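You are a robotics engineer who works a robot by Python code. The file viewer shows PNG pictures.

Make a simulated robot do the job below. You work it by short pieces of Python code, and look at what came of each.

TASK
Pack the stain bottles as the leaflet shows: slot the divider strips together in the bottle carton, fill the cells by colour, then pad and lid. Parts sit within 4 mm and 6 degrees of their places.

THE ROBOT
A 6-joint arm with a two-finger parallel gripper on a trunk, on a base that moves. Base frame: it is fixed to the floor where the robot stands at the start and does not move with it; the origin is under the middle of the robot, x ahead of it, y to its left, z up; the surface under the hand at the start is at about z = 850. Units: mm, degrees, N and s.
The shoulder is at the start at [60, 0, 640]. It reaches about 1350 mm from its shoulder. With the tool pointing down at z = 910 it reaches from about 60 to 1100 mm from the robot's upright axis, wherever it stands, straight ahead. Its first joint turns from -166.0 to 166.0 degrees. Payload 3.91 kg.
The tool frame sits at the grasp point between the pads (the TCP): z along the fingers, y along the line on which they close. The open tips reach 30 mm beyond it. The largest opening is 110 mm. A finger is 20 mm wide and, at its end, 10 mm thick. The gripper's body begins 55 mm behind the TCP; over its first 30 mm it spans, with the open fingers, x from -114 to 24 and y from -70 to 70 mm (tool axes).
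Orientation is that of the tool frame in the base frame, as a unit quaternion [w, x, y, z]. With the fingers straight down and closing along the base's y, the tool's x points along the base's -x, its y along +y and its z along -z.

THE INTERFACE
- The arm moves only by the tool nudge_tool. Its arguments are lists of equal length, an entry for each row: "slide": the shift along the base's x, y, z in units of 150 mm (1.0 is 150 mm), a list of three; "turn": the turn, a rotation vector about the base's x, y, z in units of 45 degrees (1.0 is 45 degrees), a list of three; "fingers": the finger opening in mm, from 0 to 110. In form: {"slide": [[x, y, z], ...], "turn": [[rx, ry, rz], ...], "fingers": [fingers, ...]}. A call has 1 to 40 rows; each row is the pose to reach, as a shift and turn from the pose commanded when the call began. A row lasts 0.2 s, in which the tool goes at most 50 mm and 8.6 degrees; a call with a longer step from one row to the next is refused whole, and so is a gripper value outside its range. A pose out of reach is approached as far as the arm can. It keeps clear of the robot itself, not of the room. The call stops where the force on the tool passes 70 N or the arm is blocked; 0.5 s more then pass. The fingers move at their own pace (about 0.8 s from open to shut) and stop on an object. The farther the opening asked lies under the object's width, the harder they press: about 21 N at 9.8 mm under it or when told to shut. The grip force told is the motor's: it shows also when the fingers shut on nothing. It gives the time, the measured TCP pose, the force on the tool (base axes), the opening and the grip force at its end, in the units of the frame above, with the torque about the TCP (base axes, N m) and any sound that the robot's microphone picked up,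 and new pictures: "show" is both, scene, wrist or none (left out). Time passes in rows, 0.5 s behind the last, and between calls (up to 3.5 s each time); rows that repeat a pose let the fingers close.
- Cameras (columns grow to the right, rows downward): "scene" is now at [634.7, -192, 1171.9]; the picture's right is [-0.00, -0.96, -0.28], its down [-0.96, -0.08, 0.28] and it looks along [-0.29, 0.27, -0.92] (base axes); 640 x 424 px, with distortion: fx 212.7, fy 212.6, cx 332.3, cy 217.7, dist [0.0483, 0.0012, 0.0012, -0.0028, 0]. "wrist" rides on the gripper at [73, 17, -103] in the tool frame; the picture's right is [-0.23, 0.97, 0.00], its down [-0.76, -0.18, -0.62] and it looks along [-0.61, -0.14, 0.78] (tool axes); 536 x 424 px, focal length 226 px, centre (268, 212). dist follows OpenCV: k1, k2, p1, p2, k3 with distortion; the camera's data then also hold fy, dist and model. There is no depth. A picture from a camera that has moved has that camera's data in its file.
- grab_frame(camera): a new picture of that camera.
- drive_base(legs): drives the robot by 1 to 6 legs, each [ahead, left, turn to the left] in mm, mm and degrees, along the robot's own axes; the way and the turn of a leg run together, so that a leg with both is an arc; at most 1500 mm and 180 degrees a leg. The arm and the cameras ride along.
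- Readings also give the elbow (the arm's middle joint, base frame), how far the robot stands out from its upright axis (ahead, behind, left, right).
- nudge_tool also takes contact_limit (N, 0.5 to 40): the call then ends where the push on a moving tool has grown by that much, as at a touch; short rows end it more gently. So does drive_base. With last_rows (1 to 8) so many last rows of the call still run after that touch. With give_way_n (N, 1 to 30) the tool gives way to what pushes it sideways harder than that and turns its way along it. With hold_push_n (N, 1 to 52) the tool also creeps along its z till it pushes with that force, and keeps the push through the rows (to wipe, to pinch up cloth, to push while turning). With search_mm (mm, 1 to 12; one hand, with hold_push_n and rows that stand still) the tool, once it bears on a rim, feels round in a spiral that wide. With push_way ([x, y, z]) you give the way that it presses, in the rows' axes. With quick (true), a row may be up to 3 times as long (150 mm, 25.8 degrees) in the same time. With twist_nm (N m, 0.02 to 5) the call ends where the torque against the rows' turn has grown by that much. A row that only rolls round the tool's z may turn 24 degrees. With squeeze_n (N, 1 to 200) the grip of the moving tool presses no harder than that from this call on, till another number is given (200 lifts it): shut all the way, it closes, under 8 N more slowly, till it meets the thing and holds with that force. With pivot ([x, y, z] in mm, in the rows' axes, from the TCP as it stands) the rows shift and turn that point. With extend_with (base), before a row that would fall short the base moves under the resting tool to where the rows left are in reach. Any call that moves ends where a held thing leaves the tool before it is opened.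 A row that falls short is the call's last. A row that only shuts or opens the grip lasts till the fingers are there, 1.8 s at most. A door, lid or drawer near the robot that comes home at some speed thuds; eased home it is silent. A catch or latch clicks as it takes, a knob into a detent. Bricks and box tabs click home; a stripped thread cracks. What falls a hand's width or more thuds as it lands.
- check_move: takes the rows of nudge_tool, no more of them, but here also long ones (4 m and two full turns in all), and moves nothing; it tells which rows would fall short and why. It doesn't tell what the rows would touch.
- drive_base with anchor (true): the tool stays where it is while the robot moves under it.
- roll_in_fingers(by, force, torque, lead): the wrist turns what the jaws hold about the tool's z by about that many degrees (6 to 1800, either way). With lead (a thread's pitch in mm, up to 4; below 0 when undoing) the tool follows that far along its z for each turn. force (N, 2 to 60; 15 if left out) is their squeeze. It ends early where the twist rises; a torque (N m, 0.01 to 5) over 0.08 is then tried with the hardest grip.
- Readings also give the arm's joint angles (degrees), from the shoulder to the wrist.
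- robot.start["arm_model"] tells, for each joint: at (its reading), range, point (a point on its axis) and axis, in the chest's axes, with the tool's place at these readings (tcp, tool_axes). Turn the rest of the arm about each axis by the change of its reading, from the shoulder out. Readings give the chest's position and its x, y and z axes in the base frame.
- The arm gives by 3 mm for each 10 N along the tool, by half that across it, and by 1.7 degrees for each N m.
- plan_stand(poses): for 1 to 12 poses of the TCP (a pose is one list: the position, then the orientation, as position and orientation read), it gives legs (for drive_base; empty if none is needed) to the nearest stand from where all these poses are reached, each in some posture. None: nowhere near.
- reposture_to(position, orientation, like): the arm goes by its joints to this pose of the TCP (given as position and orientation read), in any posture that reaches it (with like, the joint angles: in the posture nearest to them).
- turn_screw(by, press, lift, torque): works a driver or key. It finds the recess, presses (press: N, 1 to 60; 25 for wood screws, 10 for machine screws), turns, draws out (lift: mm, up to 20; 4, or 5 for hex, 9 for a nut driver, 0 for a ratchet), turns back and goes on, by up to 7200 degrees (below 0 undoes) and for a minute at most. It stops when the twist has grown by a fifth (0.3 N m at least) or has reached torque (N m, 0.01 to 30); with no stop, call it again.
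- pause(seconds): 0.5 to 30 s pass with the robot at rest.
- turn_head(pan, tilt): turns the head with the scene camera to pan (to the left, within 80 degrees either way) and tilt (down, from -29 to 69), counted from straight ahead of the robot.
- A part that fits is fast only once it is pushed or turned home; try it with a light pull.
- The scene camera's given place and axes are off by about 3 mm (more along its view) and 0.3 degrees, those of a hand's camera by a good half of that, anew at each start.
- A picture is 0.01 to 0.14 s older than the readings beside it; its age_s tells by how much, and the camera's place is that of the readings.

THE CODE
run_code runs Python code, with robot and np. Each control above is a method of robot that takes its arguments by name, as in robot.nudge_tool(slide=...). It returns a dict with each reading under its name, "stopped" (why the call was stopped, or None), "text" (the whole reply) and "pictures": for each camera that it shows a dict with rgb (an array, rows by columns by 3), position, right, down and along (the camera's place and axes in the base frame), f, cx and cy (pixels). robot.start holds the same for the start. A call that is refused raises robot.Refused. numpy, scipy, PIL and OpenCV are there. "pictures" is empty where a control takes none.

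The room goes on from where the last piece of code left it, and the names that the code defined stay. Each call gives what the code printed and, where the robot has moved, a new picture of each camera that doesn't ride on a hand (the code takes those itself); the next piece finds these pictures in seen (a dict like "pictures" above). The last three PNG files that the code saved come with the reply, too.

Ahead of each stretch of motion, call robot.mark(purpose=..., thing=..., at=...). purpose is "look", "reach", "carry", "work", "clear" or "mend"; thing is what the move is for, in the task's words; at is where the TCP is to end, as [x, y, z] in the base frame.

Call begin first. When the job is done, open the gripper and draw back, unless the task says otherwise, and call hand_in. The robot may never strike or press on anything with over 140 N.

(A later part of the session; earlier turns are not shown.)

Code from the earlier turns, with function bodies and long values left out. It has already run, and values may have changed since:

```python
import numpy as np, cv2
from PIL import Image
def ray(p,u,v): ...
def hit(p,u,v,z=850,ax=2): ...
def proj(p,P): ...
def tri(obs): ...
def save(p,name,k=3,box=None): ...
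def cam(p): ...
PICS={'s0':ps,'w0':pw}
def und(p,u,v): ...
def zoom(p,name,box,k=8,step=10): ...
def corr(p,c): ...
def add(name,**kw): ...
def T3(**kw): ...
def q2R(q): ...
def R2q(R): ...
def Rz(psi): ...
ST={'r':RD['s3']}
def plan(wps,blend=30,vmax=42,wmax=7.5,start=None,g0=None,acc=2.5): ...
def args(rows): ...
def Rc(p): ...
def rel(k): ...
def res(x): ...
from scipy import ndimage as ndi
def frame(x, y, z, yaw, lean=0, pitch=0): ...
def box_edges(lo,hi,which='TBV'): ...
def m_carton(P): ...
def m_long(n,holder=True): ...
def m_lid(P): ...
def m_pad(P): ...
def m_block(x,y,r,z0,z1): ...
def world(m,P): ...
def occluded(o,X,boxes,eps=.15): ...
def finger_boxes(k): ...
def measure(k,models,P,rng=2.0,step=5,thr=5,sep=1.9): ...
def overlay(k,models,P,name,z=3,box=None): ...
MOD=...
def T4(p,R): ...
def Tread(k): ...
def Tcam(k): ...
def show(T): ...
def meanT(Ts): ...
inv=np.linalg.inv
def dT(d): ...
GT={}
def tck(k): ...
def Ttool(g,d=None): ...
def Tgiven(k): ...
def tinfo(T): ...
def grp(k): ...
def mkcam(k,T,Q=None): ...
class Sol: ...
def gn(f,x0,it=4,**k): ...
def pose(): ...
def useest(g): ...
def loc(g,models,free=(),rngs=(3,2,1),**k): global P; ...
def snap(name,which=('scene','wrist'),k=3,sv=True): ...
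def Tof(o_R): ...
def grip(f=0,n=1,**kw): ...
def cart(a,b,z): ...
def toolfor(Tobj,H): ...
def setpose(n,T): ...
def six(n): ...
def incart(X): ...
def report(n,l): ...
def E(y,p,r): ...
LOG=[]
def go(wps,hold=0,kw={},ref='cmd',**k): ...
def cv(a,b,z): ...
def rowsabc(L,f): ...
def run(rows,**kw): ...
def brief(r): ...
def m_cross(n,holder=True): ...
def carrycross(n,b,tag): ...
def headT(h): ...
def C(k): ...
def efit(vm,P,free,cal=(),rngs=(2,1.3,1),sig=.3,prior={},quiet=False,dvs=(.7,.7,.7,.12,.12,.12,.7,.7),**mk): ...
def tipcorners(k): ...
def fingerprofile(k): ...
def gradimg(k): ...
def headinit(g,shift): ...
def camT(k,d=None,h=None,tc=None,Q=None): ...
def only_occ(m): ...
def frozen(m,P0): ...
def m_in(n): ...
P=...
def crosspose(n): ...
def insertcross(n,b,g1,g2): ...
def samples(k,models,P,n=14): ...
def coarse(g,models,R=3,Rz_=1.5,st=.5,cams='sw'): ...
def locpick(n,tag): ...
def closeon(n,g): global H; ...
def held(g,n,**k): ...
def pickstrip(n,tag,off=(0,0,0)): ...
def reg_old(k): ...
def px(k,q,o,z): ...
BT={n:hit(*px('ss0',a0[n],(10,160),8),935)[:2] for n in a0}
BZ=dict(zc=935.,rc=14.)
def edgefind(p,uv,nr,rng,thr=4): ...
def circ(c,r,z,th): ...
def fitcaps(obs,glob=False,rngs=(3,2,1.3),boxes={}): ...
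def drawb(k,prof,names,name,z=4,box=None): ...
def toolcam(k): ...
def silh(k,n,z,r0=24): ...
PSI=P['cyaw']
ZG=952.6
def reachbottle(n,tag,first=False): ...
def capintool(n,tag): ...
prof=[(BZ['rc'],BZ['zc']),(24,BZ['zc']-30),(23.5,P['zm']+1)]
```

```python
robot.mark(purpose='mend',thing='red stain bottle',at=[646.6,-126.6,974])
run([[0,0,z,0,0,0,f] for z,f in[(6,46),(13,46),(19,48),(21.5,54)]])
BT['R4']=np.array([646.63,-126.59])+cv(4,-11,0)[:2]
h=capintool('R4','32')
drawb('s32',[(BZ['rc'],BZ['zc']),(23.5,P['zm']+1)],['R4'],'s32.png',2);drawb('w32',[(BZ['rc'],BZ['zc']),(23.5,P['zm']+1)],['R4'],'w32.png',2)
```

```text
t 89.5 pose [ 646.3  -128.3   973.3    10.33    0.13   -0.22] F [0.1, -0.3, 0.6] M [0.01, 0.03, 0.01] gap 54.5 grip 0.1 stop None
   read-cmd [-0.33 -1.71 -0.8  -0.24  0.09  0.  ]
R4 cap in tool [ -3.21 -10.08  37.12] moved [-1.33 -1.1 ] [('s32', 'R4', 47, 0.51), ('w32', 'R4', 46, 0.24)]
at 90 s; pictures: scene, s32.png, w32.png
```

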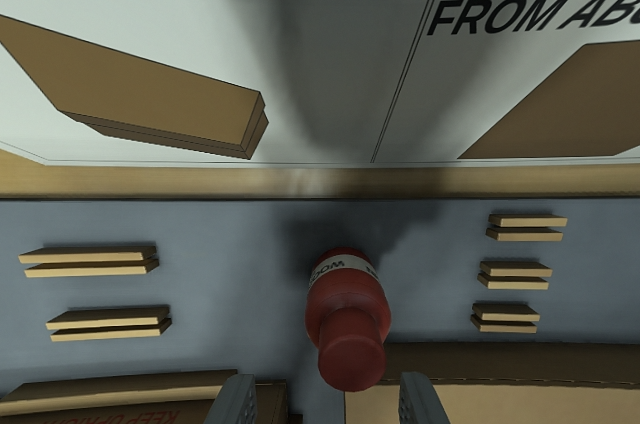

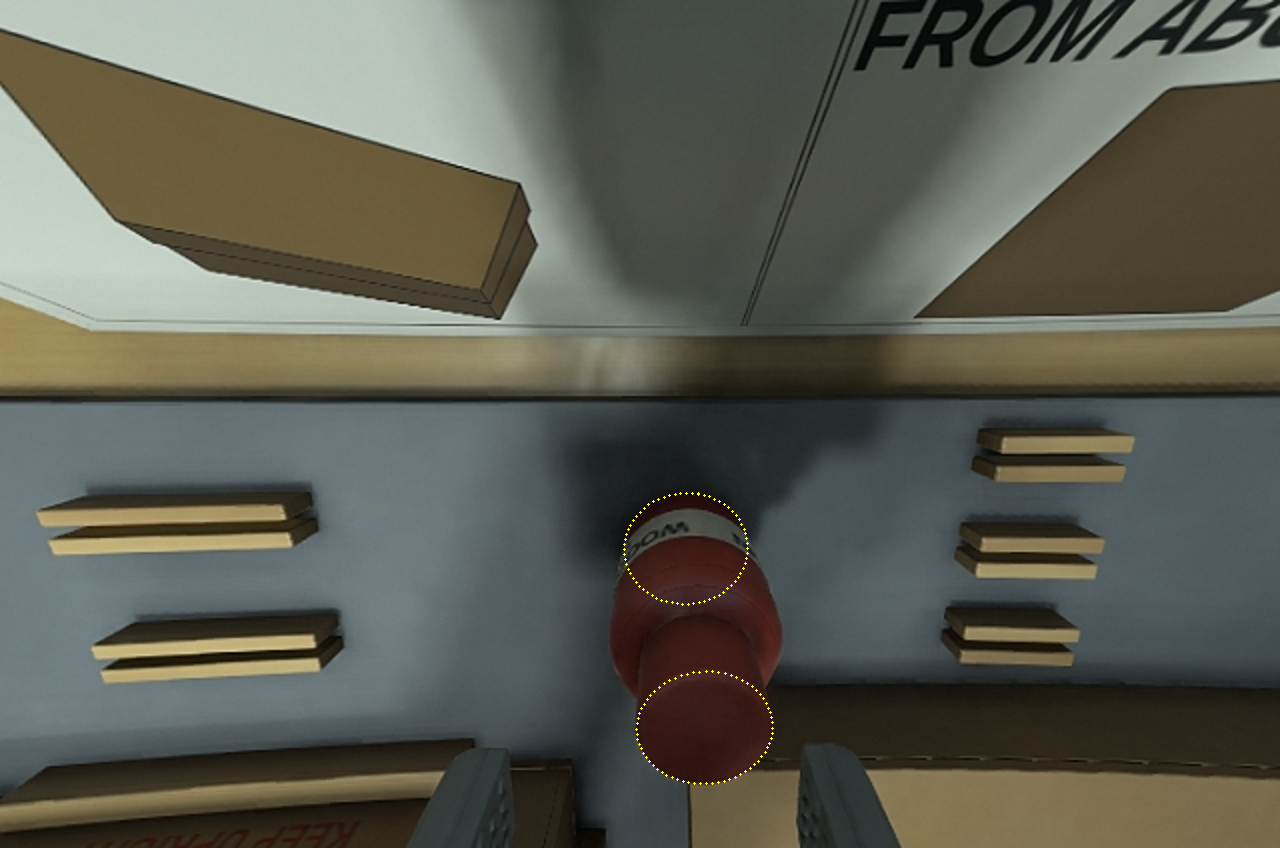

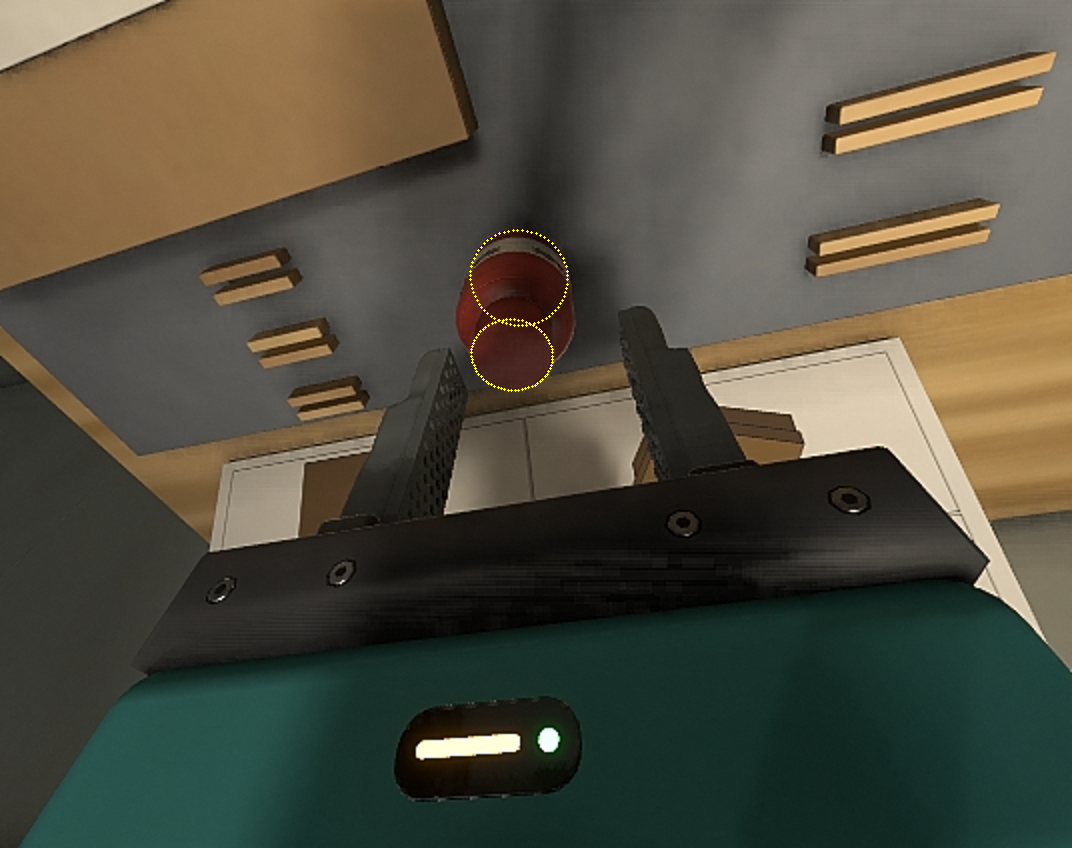

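```python
def gripbottle(n,h,tag):
    global HB
    R=ST['cmd'][1];d=R.apply([h[0],h[1],0]);d[2]=0;D=h[2]-16.3;g=ST['g']
    rows=[]
    if np.linalg.norm(d)>4: rows+=[np.r_[d*.6+[0,0,0],0,0,0,g],np.r_[d+[0,0,-1],0,0,0,g]]
    rows+=[np.r_[d+[0,0,-D*f],0,0,0,gg] for f,gg in[(.3,g-2),(.75,46),(1,42),(1,36),(1,0)]]
    r=run(rows)
    snap(tag,k=2,sv=False);GT[tag]=np.zeros(6)
    BT[n]=(Ttool(tag)@[0,0,16.3,1])[:2];zc=BZ['zc'];BZ['zc']=(Ttool(tag)@[0,0,16.3,1])[2]
    q=fitcaps([('s'+tag,n),('w'+tag,n)],rngs=(4,2.5,1.5));HB=(inv(Ttool(tag))@np.r_[BT[n],BZ['zc'],1])[:3]
    drawb('w'+tag,[(BZ['rc'],BZ['zc'])],[n],'g_w.png',4,(190,130,350,250));drawb('s'+tag,[(BZ['rc'],BZ['zc'])],[n],'g_s.png',4,(245,304,405,424));BZ['zc']=zc
    Image.fromarray(np.hstack([np.array(Image.open(f)) for f in('g_w.png','g_s.png')])).save('g.png')
    print('held at',HB,q);return r
NAME={'R':'red','G':'green','B':'blue'}
def carrybottle(n,a,b,tag):
    p,R=ST['cmd'];Rt=Rz(PSI);zf=P['czf']+73.6+16.3
    q=cart(a,b,0)-Rt.apply([HB[0],0,0]);q[2]=zf+(P['czt']-P['czf'])+8
    robot.mark(purpose='carry',thing=NAME[n[0]]+' stain bottle',at=[q[0],q[1],zf])
    zt=q[2]+16
    go([(p+[0,0,20],None,0),(np.r_[p[:2],zt],None,0),(np.r_[q[:2],zt],Rt,0),(q,None,0)],blend=[3,22,16],vmax=42,hold=1,acc=3.2)
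    return wherebottle(n,tag)
def m_heldbottle(tag): 
    T=Ttool(tag);return lambda P:((T[:3,3],T[:3,:3]),[],[((HB[0]-24,-24,33),(HB[0]+24,24,90)),((HB[0]-15,-15,16),(HB[0]+15,15,35))])
INB={}
def wherebottle(n,tag):
    snap(tag,k=2);GT[tag]=np.zeros(6);ms=dict(MOD,held=m_heldbottle(tag),**INB);ms.pop('red',None)
    coarse(tag,ms,Rz_=.75);loc(tag,ms,rngs=(2,1.2),sep=2.3,quiet=True)
    e=incart((Ttool(tag)@[HB[0],HB[1]*.5,16.3+73.6,1])[:3]);print('bottle foot in carton',e);return e
robot.mark(purpose='reach',thing='red stain bottle',at=list(np.r_[BT['R4'],ZG]))
gripbottle('R4',h,'33')
if abs(HB[0])<4 and 24<ST['r']['finger_gap']<31: e=carrybottle('R4',57,-85.5,'34')
```

```text
t 92.1 pose [ 651.8  -135.6   952.3    10.21   -0.23   -0.02] F [0.0, 0.6, 1.1] M [0.11, -0.01, 0.02] gap 28.7 grip 21.2 stop None
   > mean force: [-0.23, -0.25, 0.02]
   read-cmd [ 0.21  0.33 -0.98  0.02 -0.23 -0.11]
held at [ 1.18  0.33 16.3 ] [('s33', 'R4', 12, 0.23), ('w33', 'R4', 25, 0.19)]
t 94.7 pose [ 511.    -77.4  1042.1    10.33   -0.24    0.09] F [1.1, -0.1, -0.2] M [0.01, 0.02, 0.02] gap 28.7 grip 21.5 stop None
   read-cmd [ 0.67  0.42 -0.35  0.13 -0.22  0.  ]
coarse [-1.5  0.5  0. ]
true [ 512.57  -76.61 1042.53   10.27   -0.17    0.04] read [ 511.    -77.4  1042.1    10.33   -0.24    0.09]
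bottle foot in carton [ 59.69 -84.48 952.63]
at 95 s; pictures: scene, g.png, s34.png, w34.png
```

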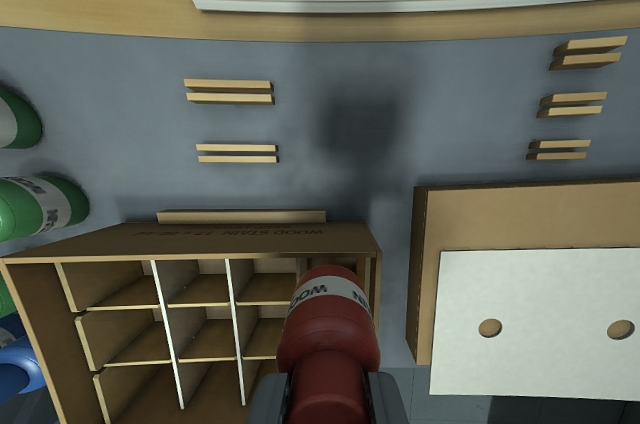

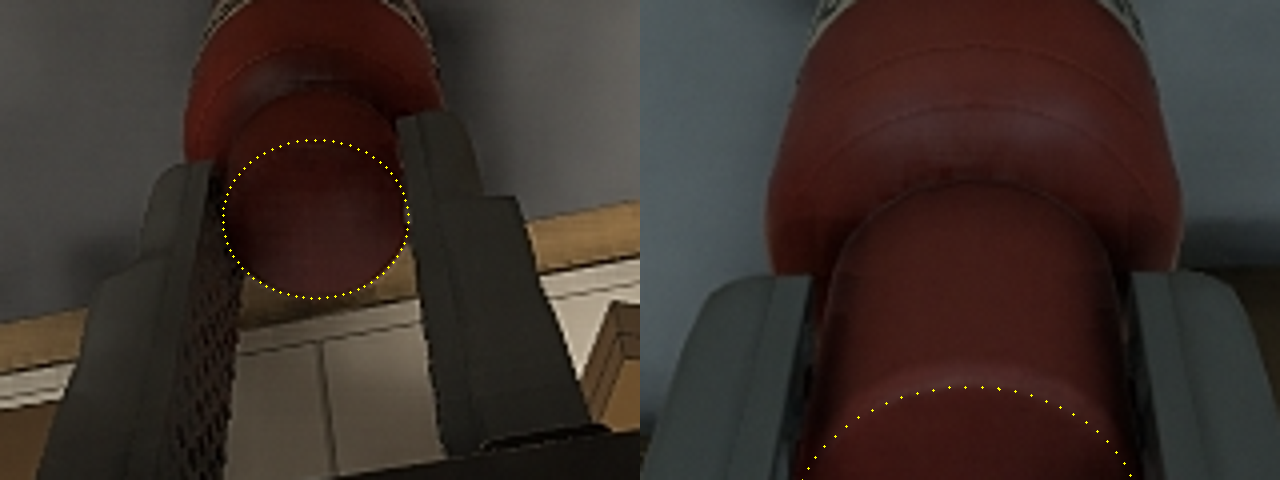

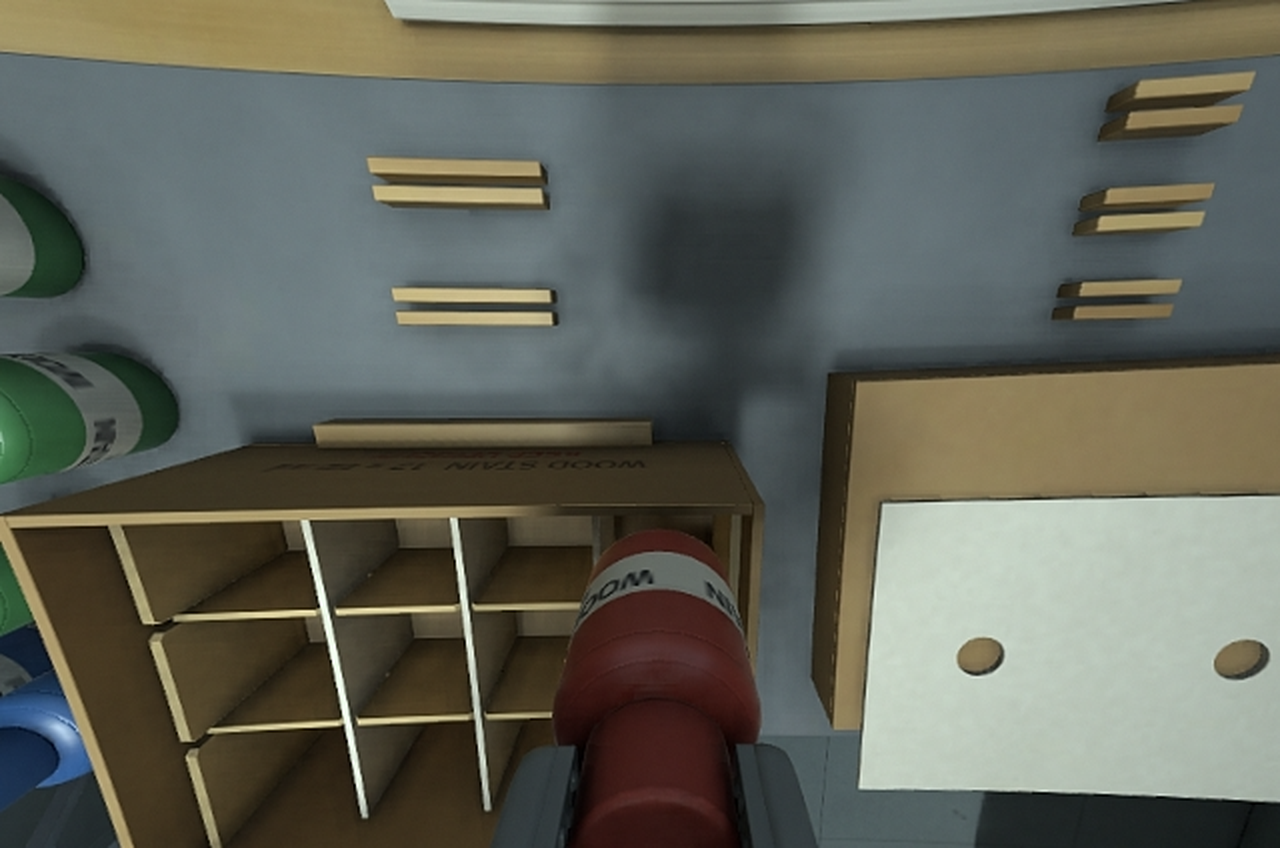

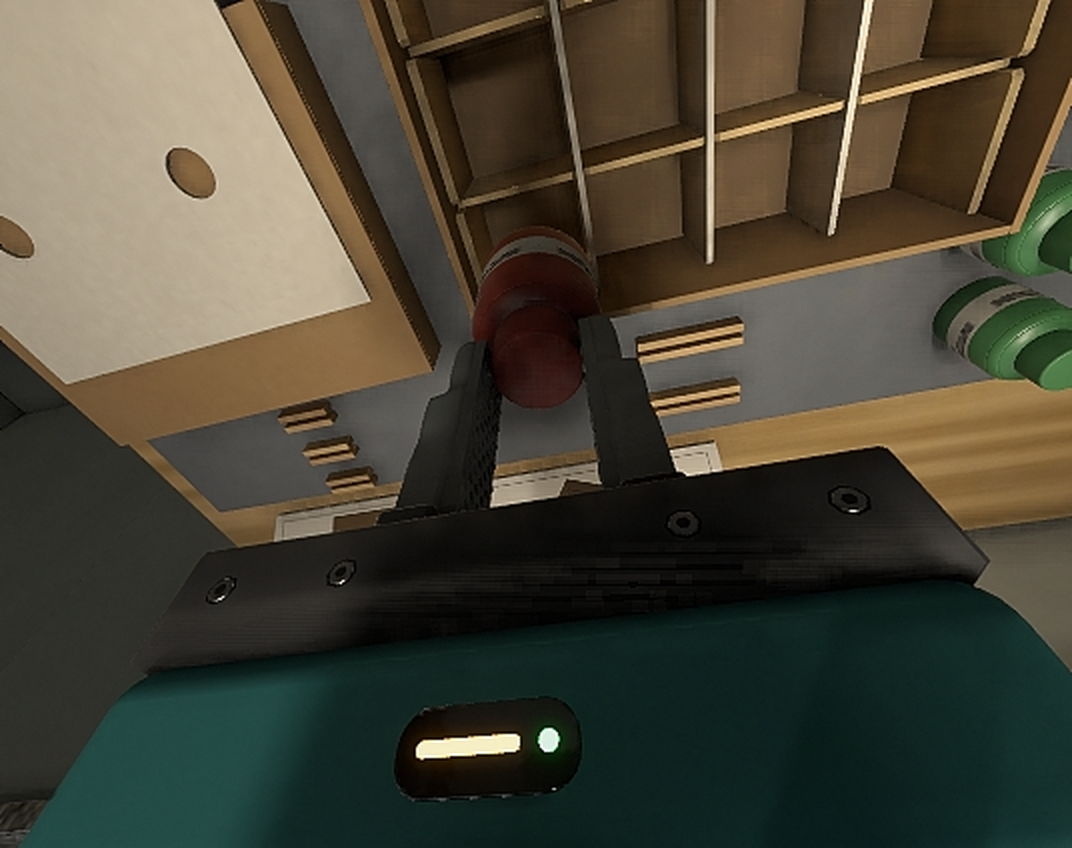

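```python
def footfit(tag,x0):
    x=np.array(x0,float);cams={k:toolcam(k) for k in('s'+tag,'w'+tag)};ths={'s':np.pi+np.linspace(-.9,.9,25),'w':.22+np.linspace(-.9,.9,25)}
    for rng in(5,3,1.5):
        M=[]
        for k,p in cams.items():
            th=ths[k[0]];uv=proj(p,circ(x,23.5,x[2]-1,th));tg=proj(p,circ(x,23.5,x[2]-1,th+.01))-uv;tg/=np.linalg.norm(tg,axis=1)[:,None];nr=tg[:,::-1]*[1,-1]
            # the foot's outline is the outermost strong edge, away from the label
            if k[0]=='w' and rng>3: rg=2.5
            else: rg=min(rng,4)
            q,ok=edgefind(p,uv,nr,rg,thr=2);M.append((p,th[ok],q[ok],nr[ok]))
        f=lambda y:np.r_[np.concatenate([((proj(p,circ(y,23.5,y[2]-1,th))-q)*nr).sum(1)/.3 for p,th,q,nr in M]),(y-x0)/[1.5,1,.7]]
        x=gn(f,x).x
    ims=[]
    for k,p in cams.items():
        box=(245,240,405,340) if k[0]=='s' else (190,95,350,195);im=np.array(Image.fromarray(p['rgb']).crop(box).resize((640,400),Image.BICUBIC));im=np.clip(im*1.5,0,255).astype(np.uint8)
        for u,v in (proj(p,circ(x,23.5,x[2]-1,ths[k[0]]))+.5-box[:2])*4-.5: cv2.circle(im,(int(round(u)),int(round(v))),1,(255,255,0),-1)
        ims.append(im)
    Image.fromarray(np.hstack(ims)).save('foot.png');print('foot in tool',x,'med',np.median(np.abs(f(x)))*.3);return x
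print(footfit('33',[HB[0],0.1,89.9]));ft=footfit('34',[HB[0],0.1,89.9]);print(incart((Ttool('34')@np.r_[ft,1])[:3]))
```

```text
foot in tool [-1.13  0.12 86.77] med 0.19581637804620958
[-1.13  0.12 86.77]
foot in tool [ 1.17  0.55 91.87] med 0.17283617973389906
[ 59.71 -84.09 950.66]
at 95 s; pictures: foot.png
```

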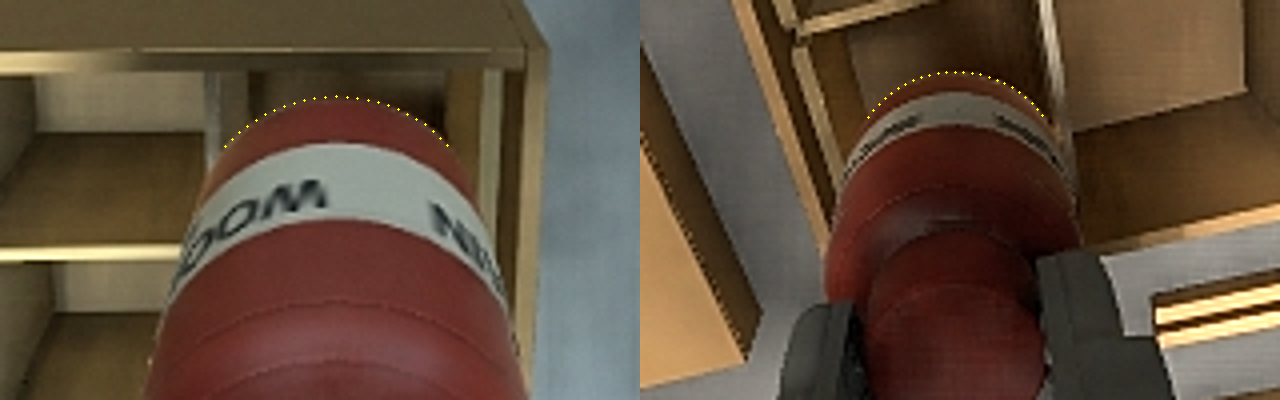

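```python
def lowerbottle(n,a,b,e,tag):
    da,db=(a-e[0])*.9,(b-e[1])*.9;D=e[2]-P['czf']+1.5
    zs=[1.5,5]+list(np.arange(10,D-4,5))+[D-2.5,D]
    r=run(rowsabc([(da,db,-z) for z in zs],0),contact_limit=5)
    z=ST['cmd'][0][2];print('ended at cmd z',z,'read',r['position'][2])
    ok=r['position'][2]<959.5
    if ok:
        c=cart(a,b,0);INB[n]=m_block(c[0],c[1],23,P['czf'],941)
        robot.mark(purpose='clear',thing=NAME[n[0]]+' stain bottle',at=list(ST['cmd'][0]+[0,0,45]))
        run([[0,0,.5,0,0,0,35.5]])
    else: snap(tag,k=2)
    return ok
def reachbottle(n,tag):
    p,R=ST['cmd'];q=np.r_[BT[n],ZG+23];g0=ST['g']
    robot.mark(purpose='reach',thing=NAME[n[0]]+' stain bottle',at=[q[0],q[1],ZG])
    zt=1002
    go([(np.r_[p[:2],978],None,g0),(np.r_[p[:2],zt],None,g0),(np.r_[q[:2],zt-4],Rz(PSI),54),(q,None,54)],blend=[3,20,22],vmax=42,hold=1,acc=3.2)
    return capintool(n,tag)
if lowerbottle('R4',57,-85.5,e,'35'):
    h=reachbottle('G1','36')
    drawb('s36',[(BZ['rc'],BZ['zc'])],['G1'],'s36.png',2);drawb('w36',[(BZ['rc'],BZ['zc'])],['G1'],'w36.png',2)
```

```text
t 99.5 pose [507.8  -79.9  955.7   10.33  -0.24   0.09] F [0.0, 0.6, 1.5] M [0.0, 0.0, 0.02] gap 28.7 grip 20.8 stop stopped in row 19: the force on the tool changed by as much as was asked; the commanded pose now lies on the row's line, as far along as the tool got
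   read-cmd [-0.31 -0.74 -0.02  0.13 -0.22  0.  ]
ended at cmd z 955.720045471828 read 955.7
t 100.0 pose [508.7  -78.6  957.5   10.33  -0.13   0.22] F [-0.6, 0.0, -0.8] M [-0.02, 0.01, -0.01] gap 35.5 grip 0.1 stop None
   read-cmd [ 0.59  0.56  1.28  0.24 -0.09  0.  ]
t 103.8 pose [581.8  211.5  977.6   10.33  -0.02   0.23] F [-0.2, -0.6, 0.3] M [0.01, 0.0, 0.02] gap 53.9 grip 0.0 stop None
   read-cmd [ 1.11 -0.44  2.    0.23  0.02  0.  ]
G1 cap in tool [ 0.52 -0.76 41.39] moved [ 0.72 -1.11] [('s36', 'G1', 33, 0.76), ('w36', 'G1', 38, 0.49)]
at 104 s; pictures: scene, s36.png, w36.png
```

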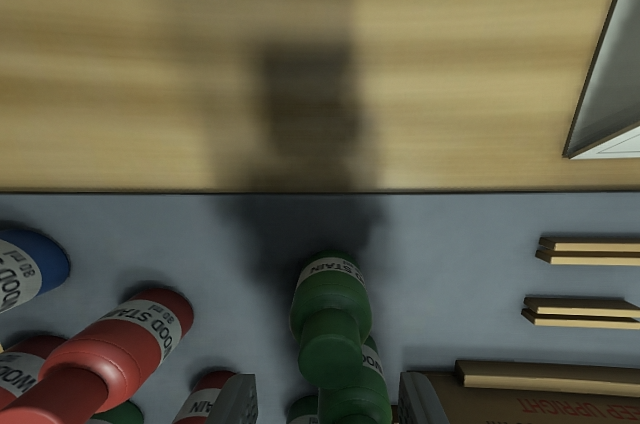

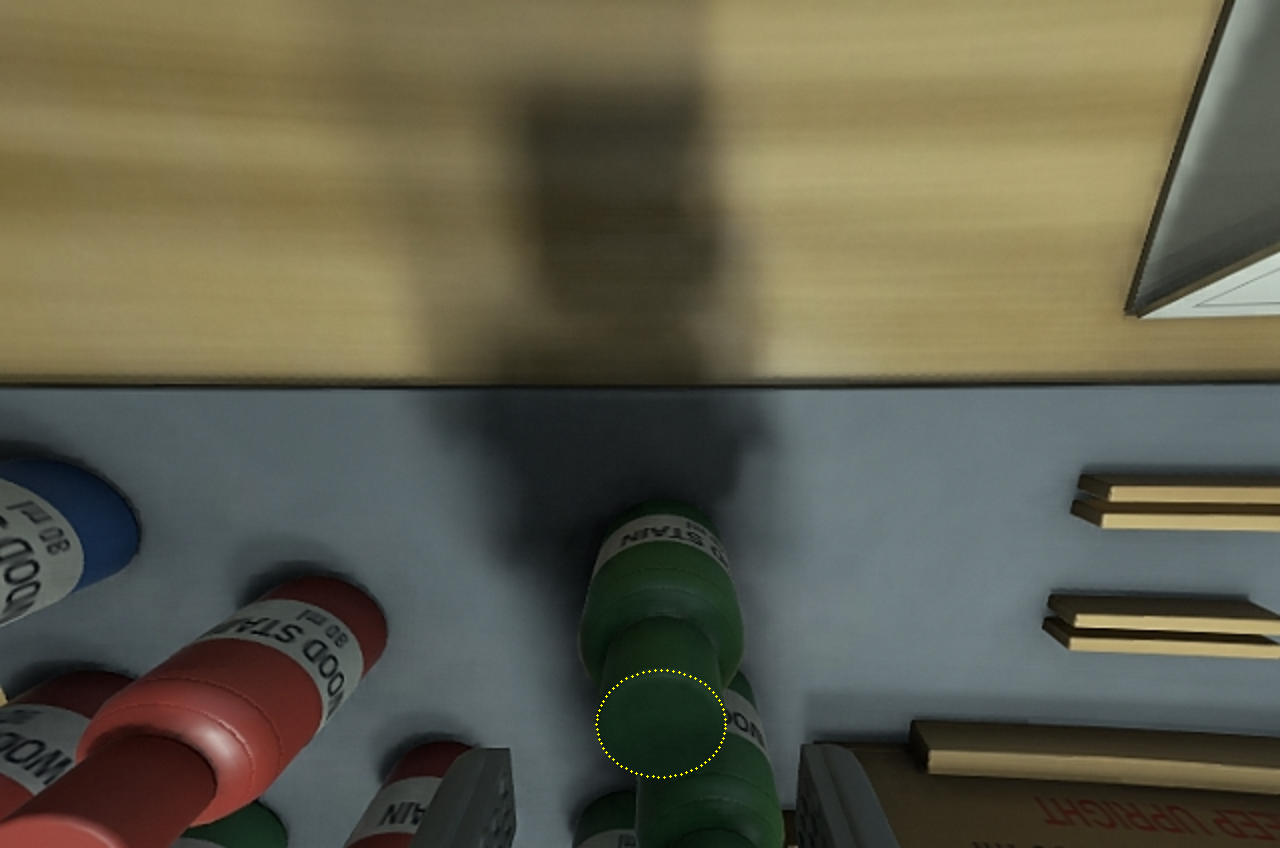

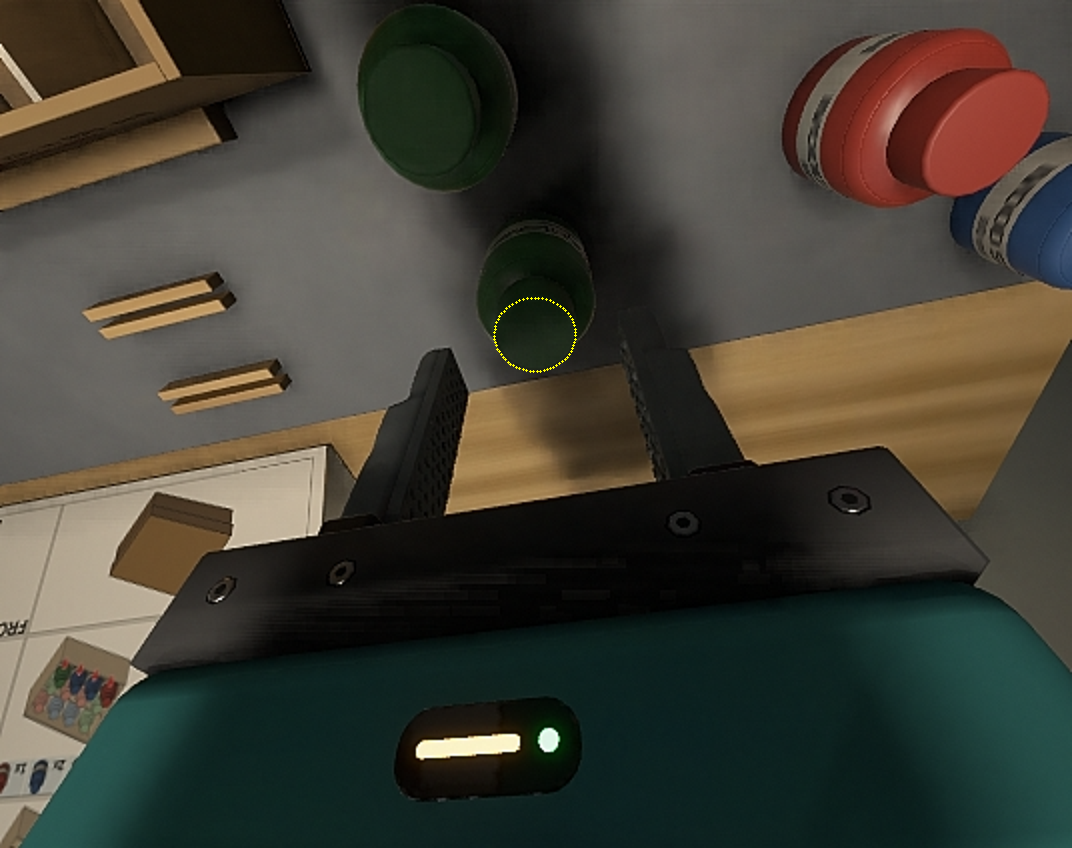

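```python
TAG=[37]
def nt(): TAG[0]+=1;return str(TAG[0])
def cycle(n,a,b,h,nxt):
    h=np.array(h);h[2]=ST['cmd'][0][2]-ZG+16.3
    if np.linalg.norm(h[:2])>6: print('cap far off; check');return None
    gripbottle(n,h,nt())
    if not(abs(HB[0])<4 and 26<ST['r']['finger_gap']<31 and abs(ST['r']['wrist_force'][2])<5): print('check grip');return None
    t=nt();e=carrybottle(n,a,b,t)
    if abs(e[0]-a)>4.5 or abs(e[1]-b)>4.5: print('check pose');return None
    if not lowerbottle(n,a,b,e,nt()): print('not down');return None
    if nxt:
        t2=nt();h=reachbottle(nxt,t2)
        drawb('s'+t2,[(BZ['rc'],BZ['zc'])],[nxt],'a.png',2,(120,150,520,424));drawb('w'+t2,[(BZ['rc'],BZ['zc'])],[nxt],'b.png',2,(68,0,468,274))
        Image.fromarray(np.hstack([np.array(Image.open(f)) for f in('a.png','b.png')])).save('next.png')
        save(PICS['s'+t],'hover_s.png',2);save(PICS['w'+t],'hover_w.png',2);Image.open('next.png').copy().save('next.png')
    return h
h=cycle('G1',57,85.5,h,'B1')
```

```text
t 105.7 pose [581.4  211.4  954.3   10.44   0.01  -0.11] F [-0.7, -0.2, 1.0] M [-0.09, 0.06, -0.02] gap 28.6 grip 21.5 stop None
   > mean force: [-0.11, -0.23, 0.45]
   read-cmd [ 1.08  0.3   1.7  -0.11 -0.01  0.12]
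held at [ 1.31  0.17 16.3 ] [('s38', 'G1', 10, 1.36), ('w38', 'G1', 27, 1.01)]
t 108.1 pose [ 480.4    88.8  1043.4    10.33   -0.23   -0.02] F [-0.5, 0.3, -1.9] M [-0.01, -0.01, 0.01] gap 28.6 grip 20.8 stop None
   read-cmd [ 0.57 -1.64  0.95  0.02 -0.23  0.  ]
coarse [-1.    0.5  -0.75]
true [ 481.07   89.5  1044.02   10.32   -0.18   -0.07] read [ 480.4    88.8  1043.4    10.33   -0.23   -0.02]
bottle foot in carton [ 58.34  84.33 954.12]
t 112.7 pose [479.1   90.3  958.3   10.33  -0.22  -0.13] F [-0.1, 0.5, 0.6] M [-0.01, 0.0, -0.01] gap 28.6 grip 21.3 stop stopped in row 19: the force on the tool changed by as much as was asked; the commanded pose now lies on the row's line, as far along as the tool got
   read-cmd [ 0.65 -0.96 -0.04 -0.09 -0.24  0.  ]
ended at cmd z 958.3430218783648 read 958.3
t 113.2 pose [479.1   90.2  958.2   10.33  -0.22  -0.13] F [0.7, 0.5, 0.4] M [0.04, 0.02, 0.0] gap 35.8 grip 0.0 stop None
   read-cmd [ 0.65 -1.06 -0.64 -0.09 -0.24  0.  ]
t 116.3 pose [561.8  424.3  975.8   10.33   0.15  -0.33] F [-0.5, 0.0, -0.2] M [0.01, 0.0, 0.0] gap 53.6 grip 0.0 stop None
   read-cmd [ 0.65  1.3   0.2  -0.35  0.08  0.  ]
B1 cap in tool [ 0.58 -1.05 39.6 ] moved [ 0.21 -0.08] [('s41', 'B1', 44, 0.52), ('w41', 'B1', 39, 0.48)]
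at 116 s; pictures: scene, hover_s.png, hover_w.png, next.png
```

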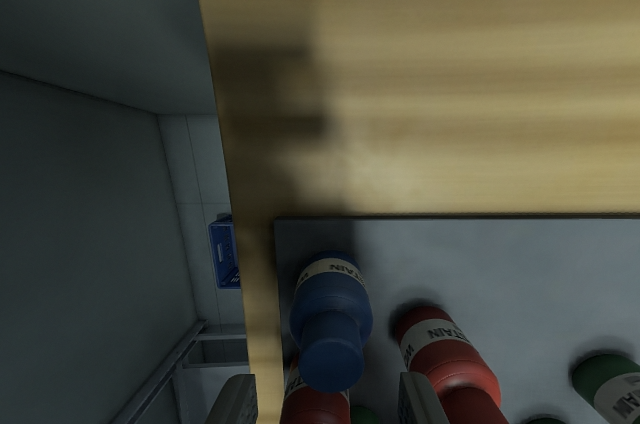

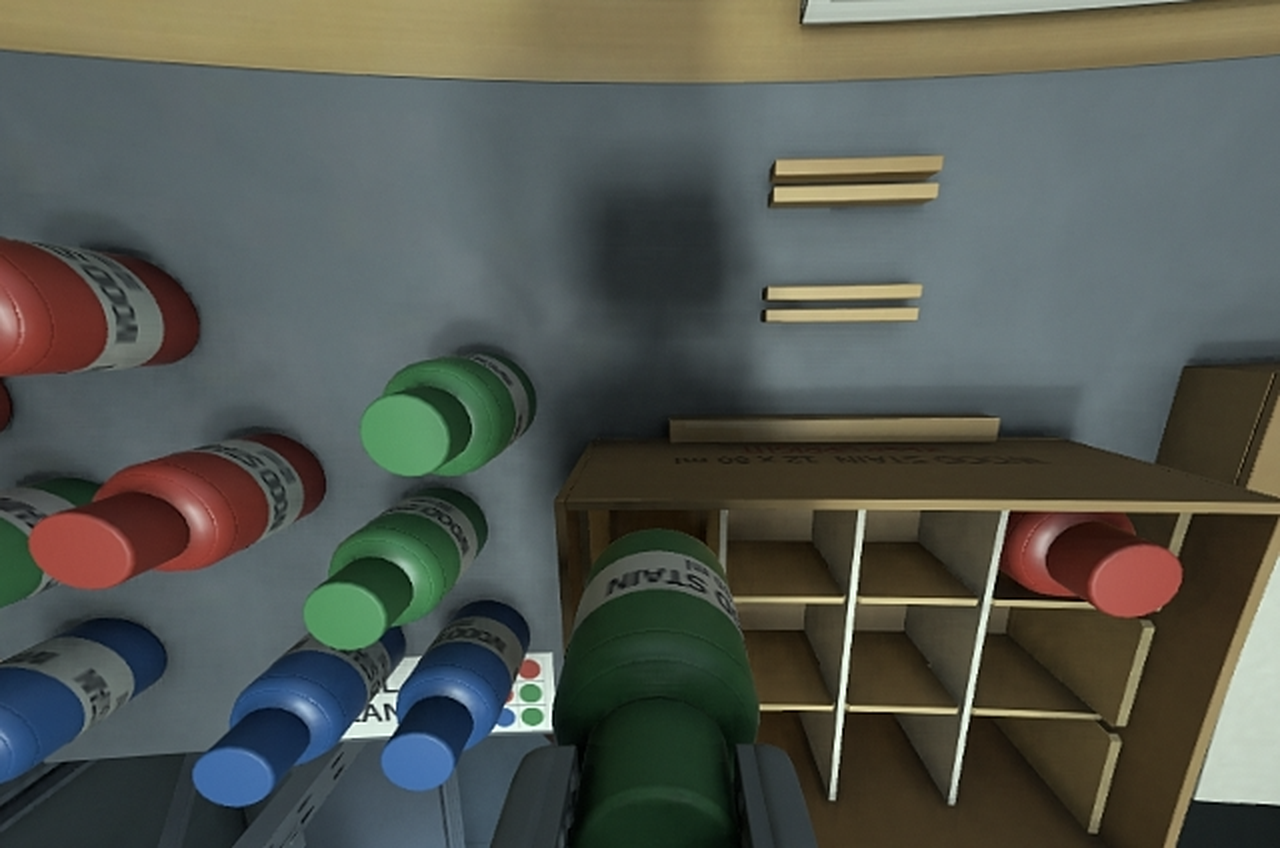

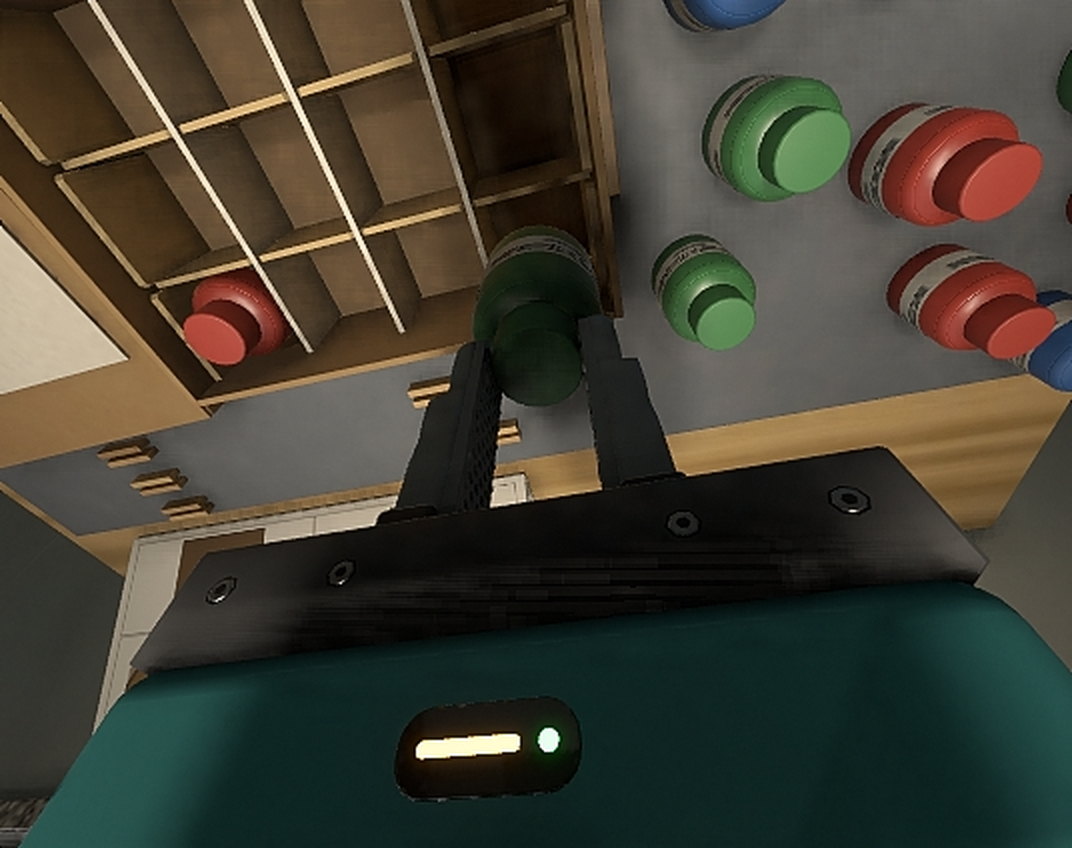

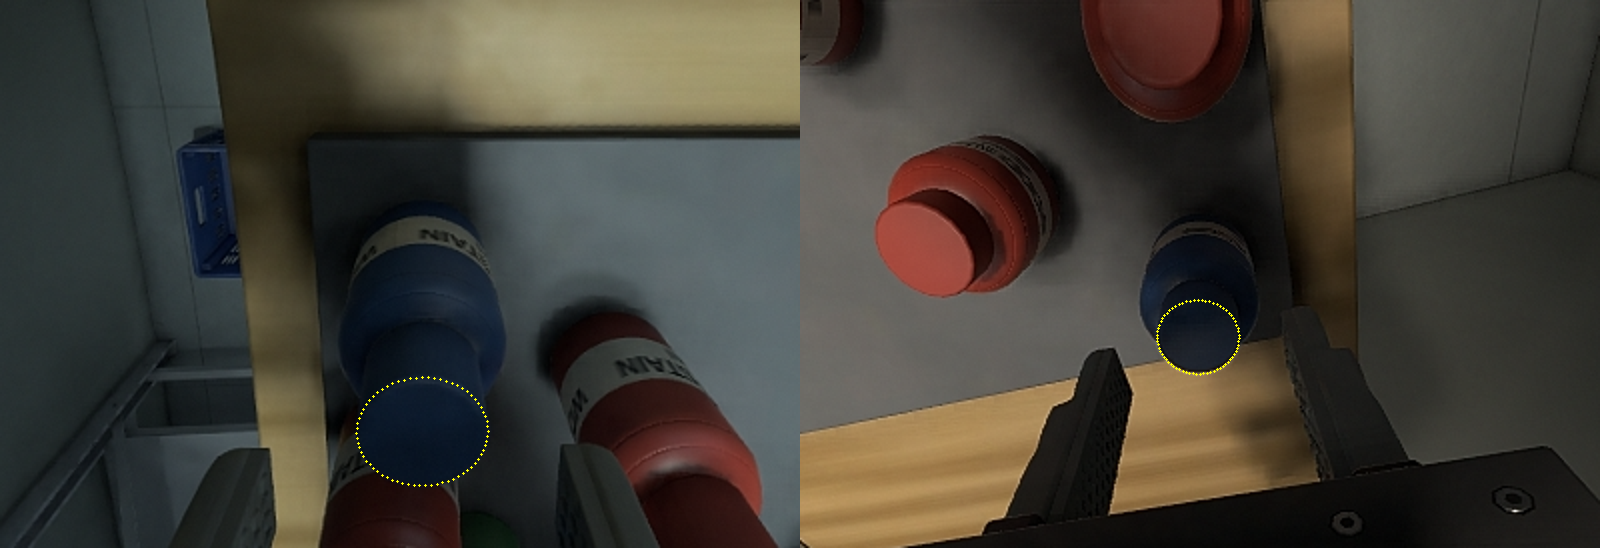

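```python
h=cycle('B1',57,28.5,h,'B2')
if h is not None: h=cycle('B2',57,-28.5,h,'G2')
```

```text
t 118.1 pose [561.9  422.1  954.2   10.33  -0.09  -0.24] F [0.6, -0.4, 0.1] M [-0.11, -0.07, -0.01] gap 28.9 grip 20.9 stop None
   > mean force: [-0.09, -0.35, 0.24]
   read-cmd [ 1.13  0.24  1.6  -0.22 -0.13  0.  ]
held at [ 0.4   0.18 16.3 ] [('s42', 'B1', 7, 1.06), ('w42', 'B1', 25, 0.16)]
t 121.7 pose [ 488.9    32.   1043.1    10.44    0.      0.  ] F [-0.9, -0.9, -0.7] M [0.01, 0.01, -0.01] gap 28.9 grip 21.0 stop None
   read-cmd [-0.24 -2.2   0.65  0.    0.    0.12]
coarse [-1.    0.5   0.75]
true [ 490.07   32.26 1042.53   10.35   -0.05    0.07] read [ 488.9    32.   1043.1    10.44    0.      0.  ]
bottle foot in carton [ 57.65  26.63 952.63]
t 125.8 pose [488.2   35.4  956.6   10.33  -0.11  -0.01] F [0.3, 0.1, 2.6] M [-0.04, 0.0, -0.01] gap 28.9 grip 20.7 stop None
   read-cmd [-0.07 -0.35  1.58  0.01 -0.11  0.  ]
ended at cmd z 955.0160487348849 read 956.6
t 126.4 pose [489.5   35.5  954.8   10.33   0.12  -0.1 ] F [0.8, 0.4, -0.4] M [-0.01, 0.0, 0.0] gap 35.6 grip 0.1 stop None
   read-cmd [ 1.23 -0.25 -0.72 -0.12  0.1   0.  ]
t 129.8 pose [336.7  367.4  974.7   10.55   0.02  -0.23] F [0.0, 0.5, -0.1] M [0.01, -0.03, 0.01] gap 53.8 grip 0.1 stop None
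   read-cmd [ 0.29  0.54 -0.9  -0.23 -0.02  0.23]
B2 cap in tool [-2.08 -0.33 38.49] moved [2.41 0.45] [('s45', 'B2', 44, 0.23), ('w45', 'B2', 31, 1.37)]
t 131.7 pose [339.4  367.6  952.9   10.44  -0.12   0.1 ] F [1.4, -0.1, 1.8] M [0.0, -0.02, 0.02] gap 28.7 grip 21.7 stop None
   > mean force: [0.15, -0.17, 0.37]
   read-cmd [ 0.88  0.69  0.3   0.12 -0.1   0.12]
held at [ 2.42  0.23 16.3 ] [('s46', 'B2', 12, 0.36), ('w46', 'B2', 26, 0.68)]
t 135.3 pose [ 502.8   -23.3  1041.9    10.44   -0.11   -0.01] F [-0.4, -0.5, -0.8] M [-0.02, -0.01, -0.01] gap 28.5 grip 21.1 stop None
   read-cmd [ 1.46 -1.78 -0.55  0.01 -0.11  0.12]
coarse [-0.5  0.   0. ]
true [ 503.5   -23.27 1041.86   10.47    0.01    0.  ] read [ 502.8   -23.3  1041.9    10.44   -0.11   -0.01]
bottle foot in carton [ 58.8  -30.5  951.96]
t 139.4 pose [498.6  -19.8  956.8   10.44  -0.11  -0.01] F [0.4, -0.5, 2.3] M [0.01, -0.04, -0.02] gap 28.5 grip 20.8 stop None
   read-cmd [-0.83  0.24  1.11  0.01 -0.11  0.12]
ended at cmd z 955.6937473246073 read 956.8
t 140.0 pose [499.1  -21.   955.6   10.44  -0.12   0.1 ] F [-0.6, 0.4, -0.6] M [0.02, 0.01, -0.04] gap 35.8 grip 0.0 stop None
   read-cmd [-0.33 -0.96 -0.59  0.12 -0.1   0.12]
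t 142.4 pose [513.9  184.7  976.    10.55   0.25  -0.21] F [-0.9, -0.1, 0.5] M [0.0, -0.01, -0.02] gap 53.9 grip 0.0 stop None
   read-cmd [ 0.55  0.54  0.4  -0.25  0.21  0.23]
G2 cap in tool [-0.49 -0.56 39.79] moved [ 0.99 -0.1 ] [('s49', 'G2', 39, 0.51), ('w49', 'G2', 42, 0.38)]
at 142 s; pictures: scene, hover_s.png, hover_w.png, next.png
```

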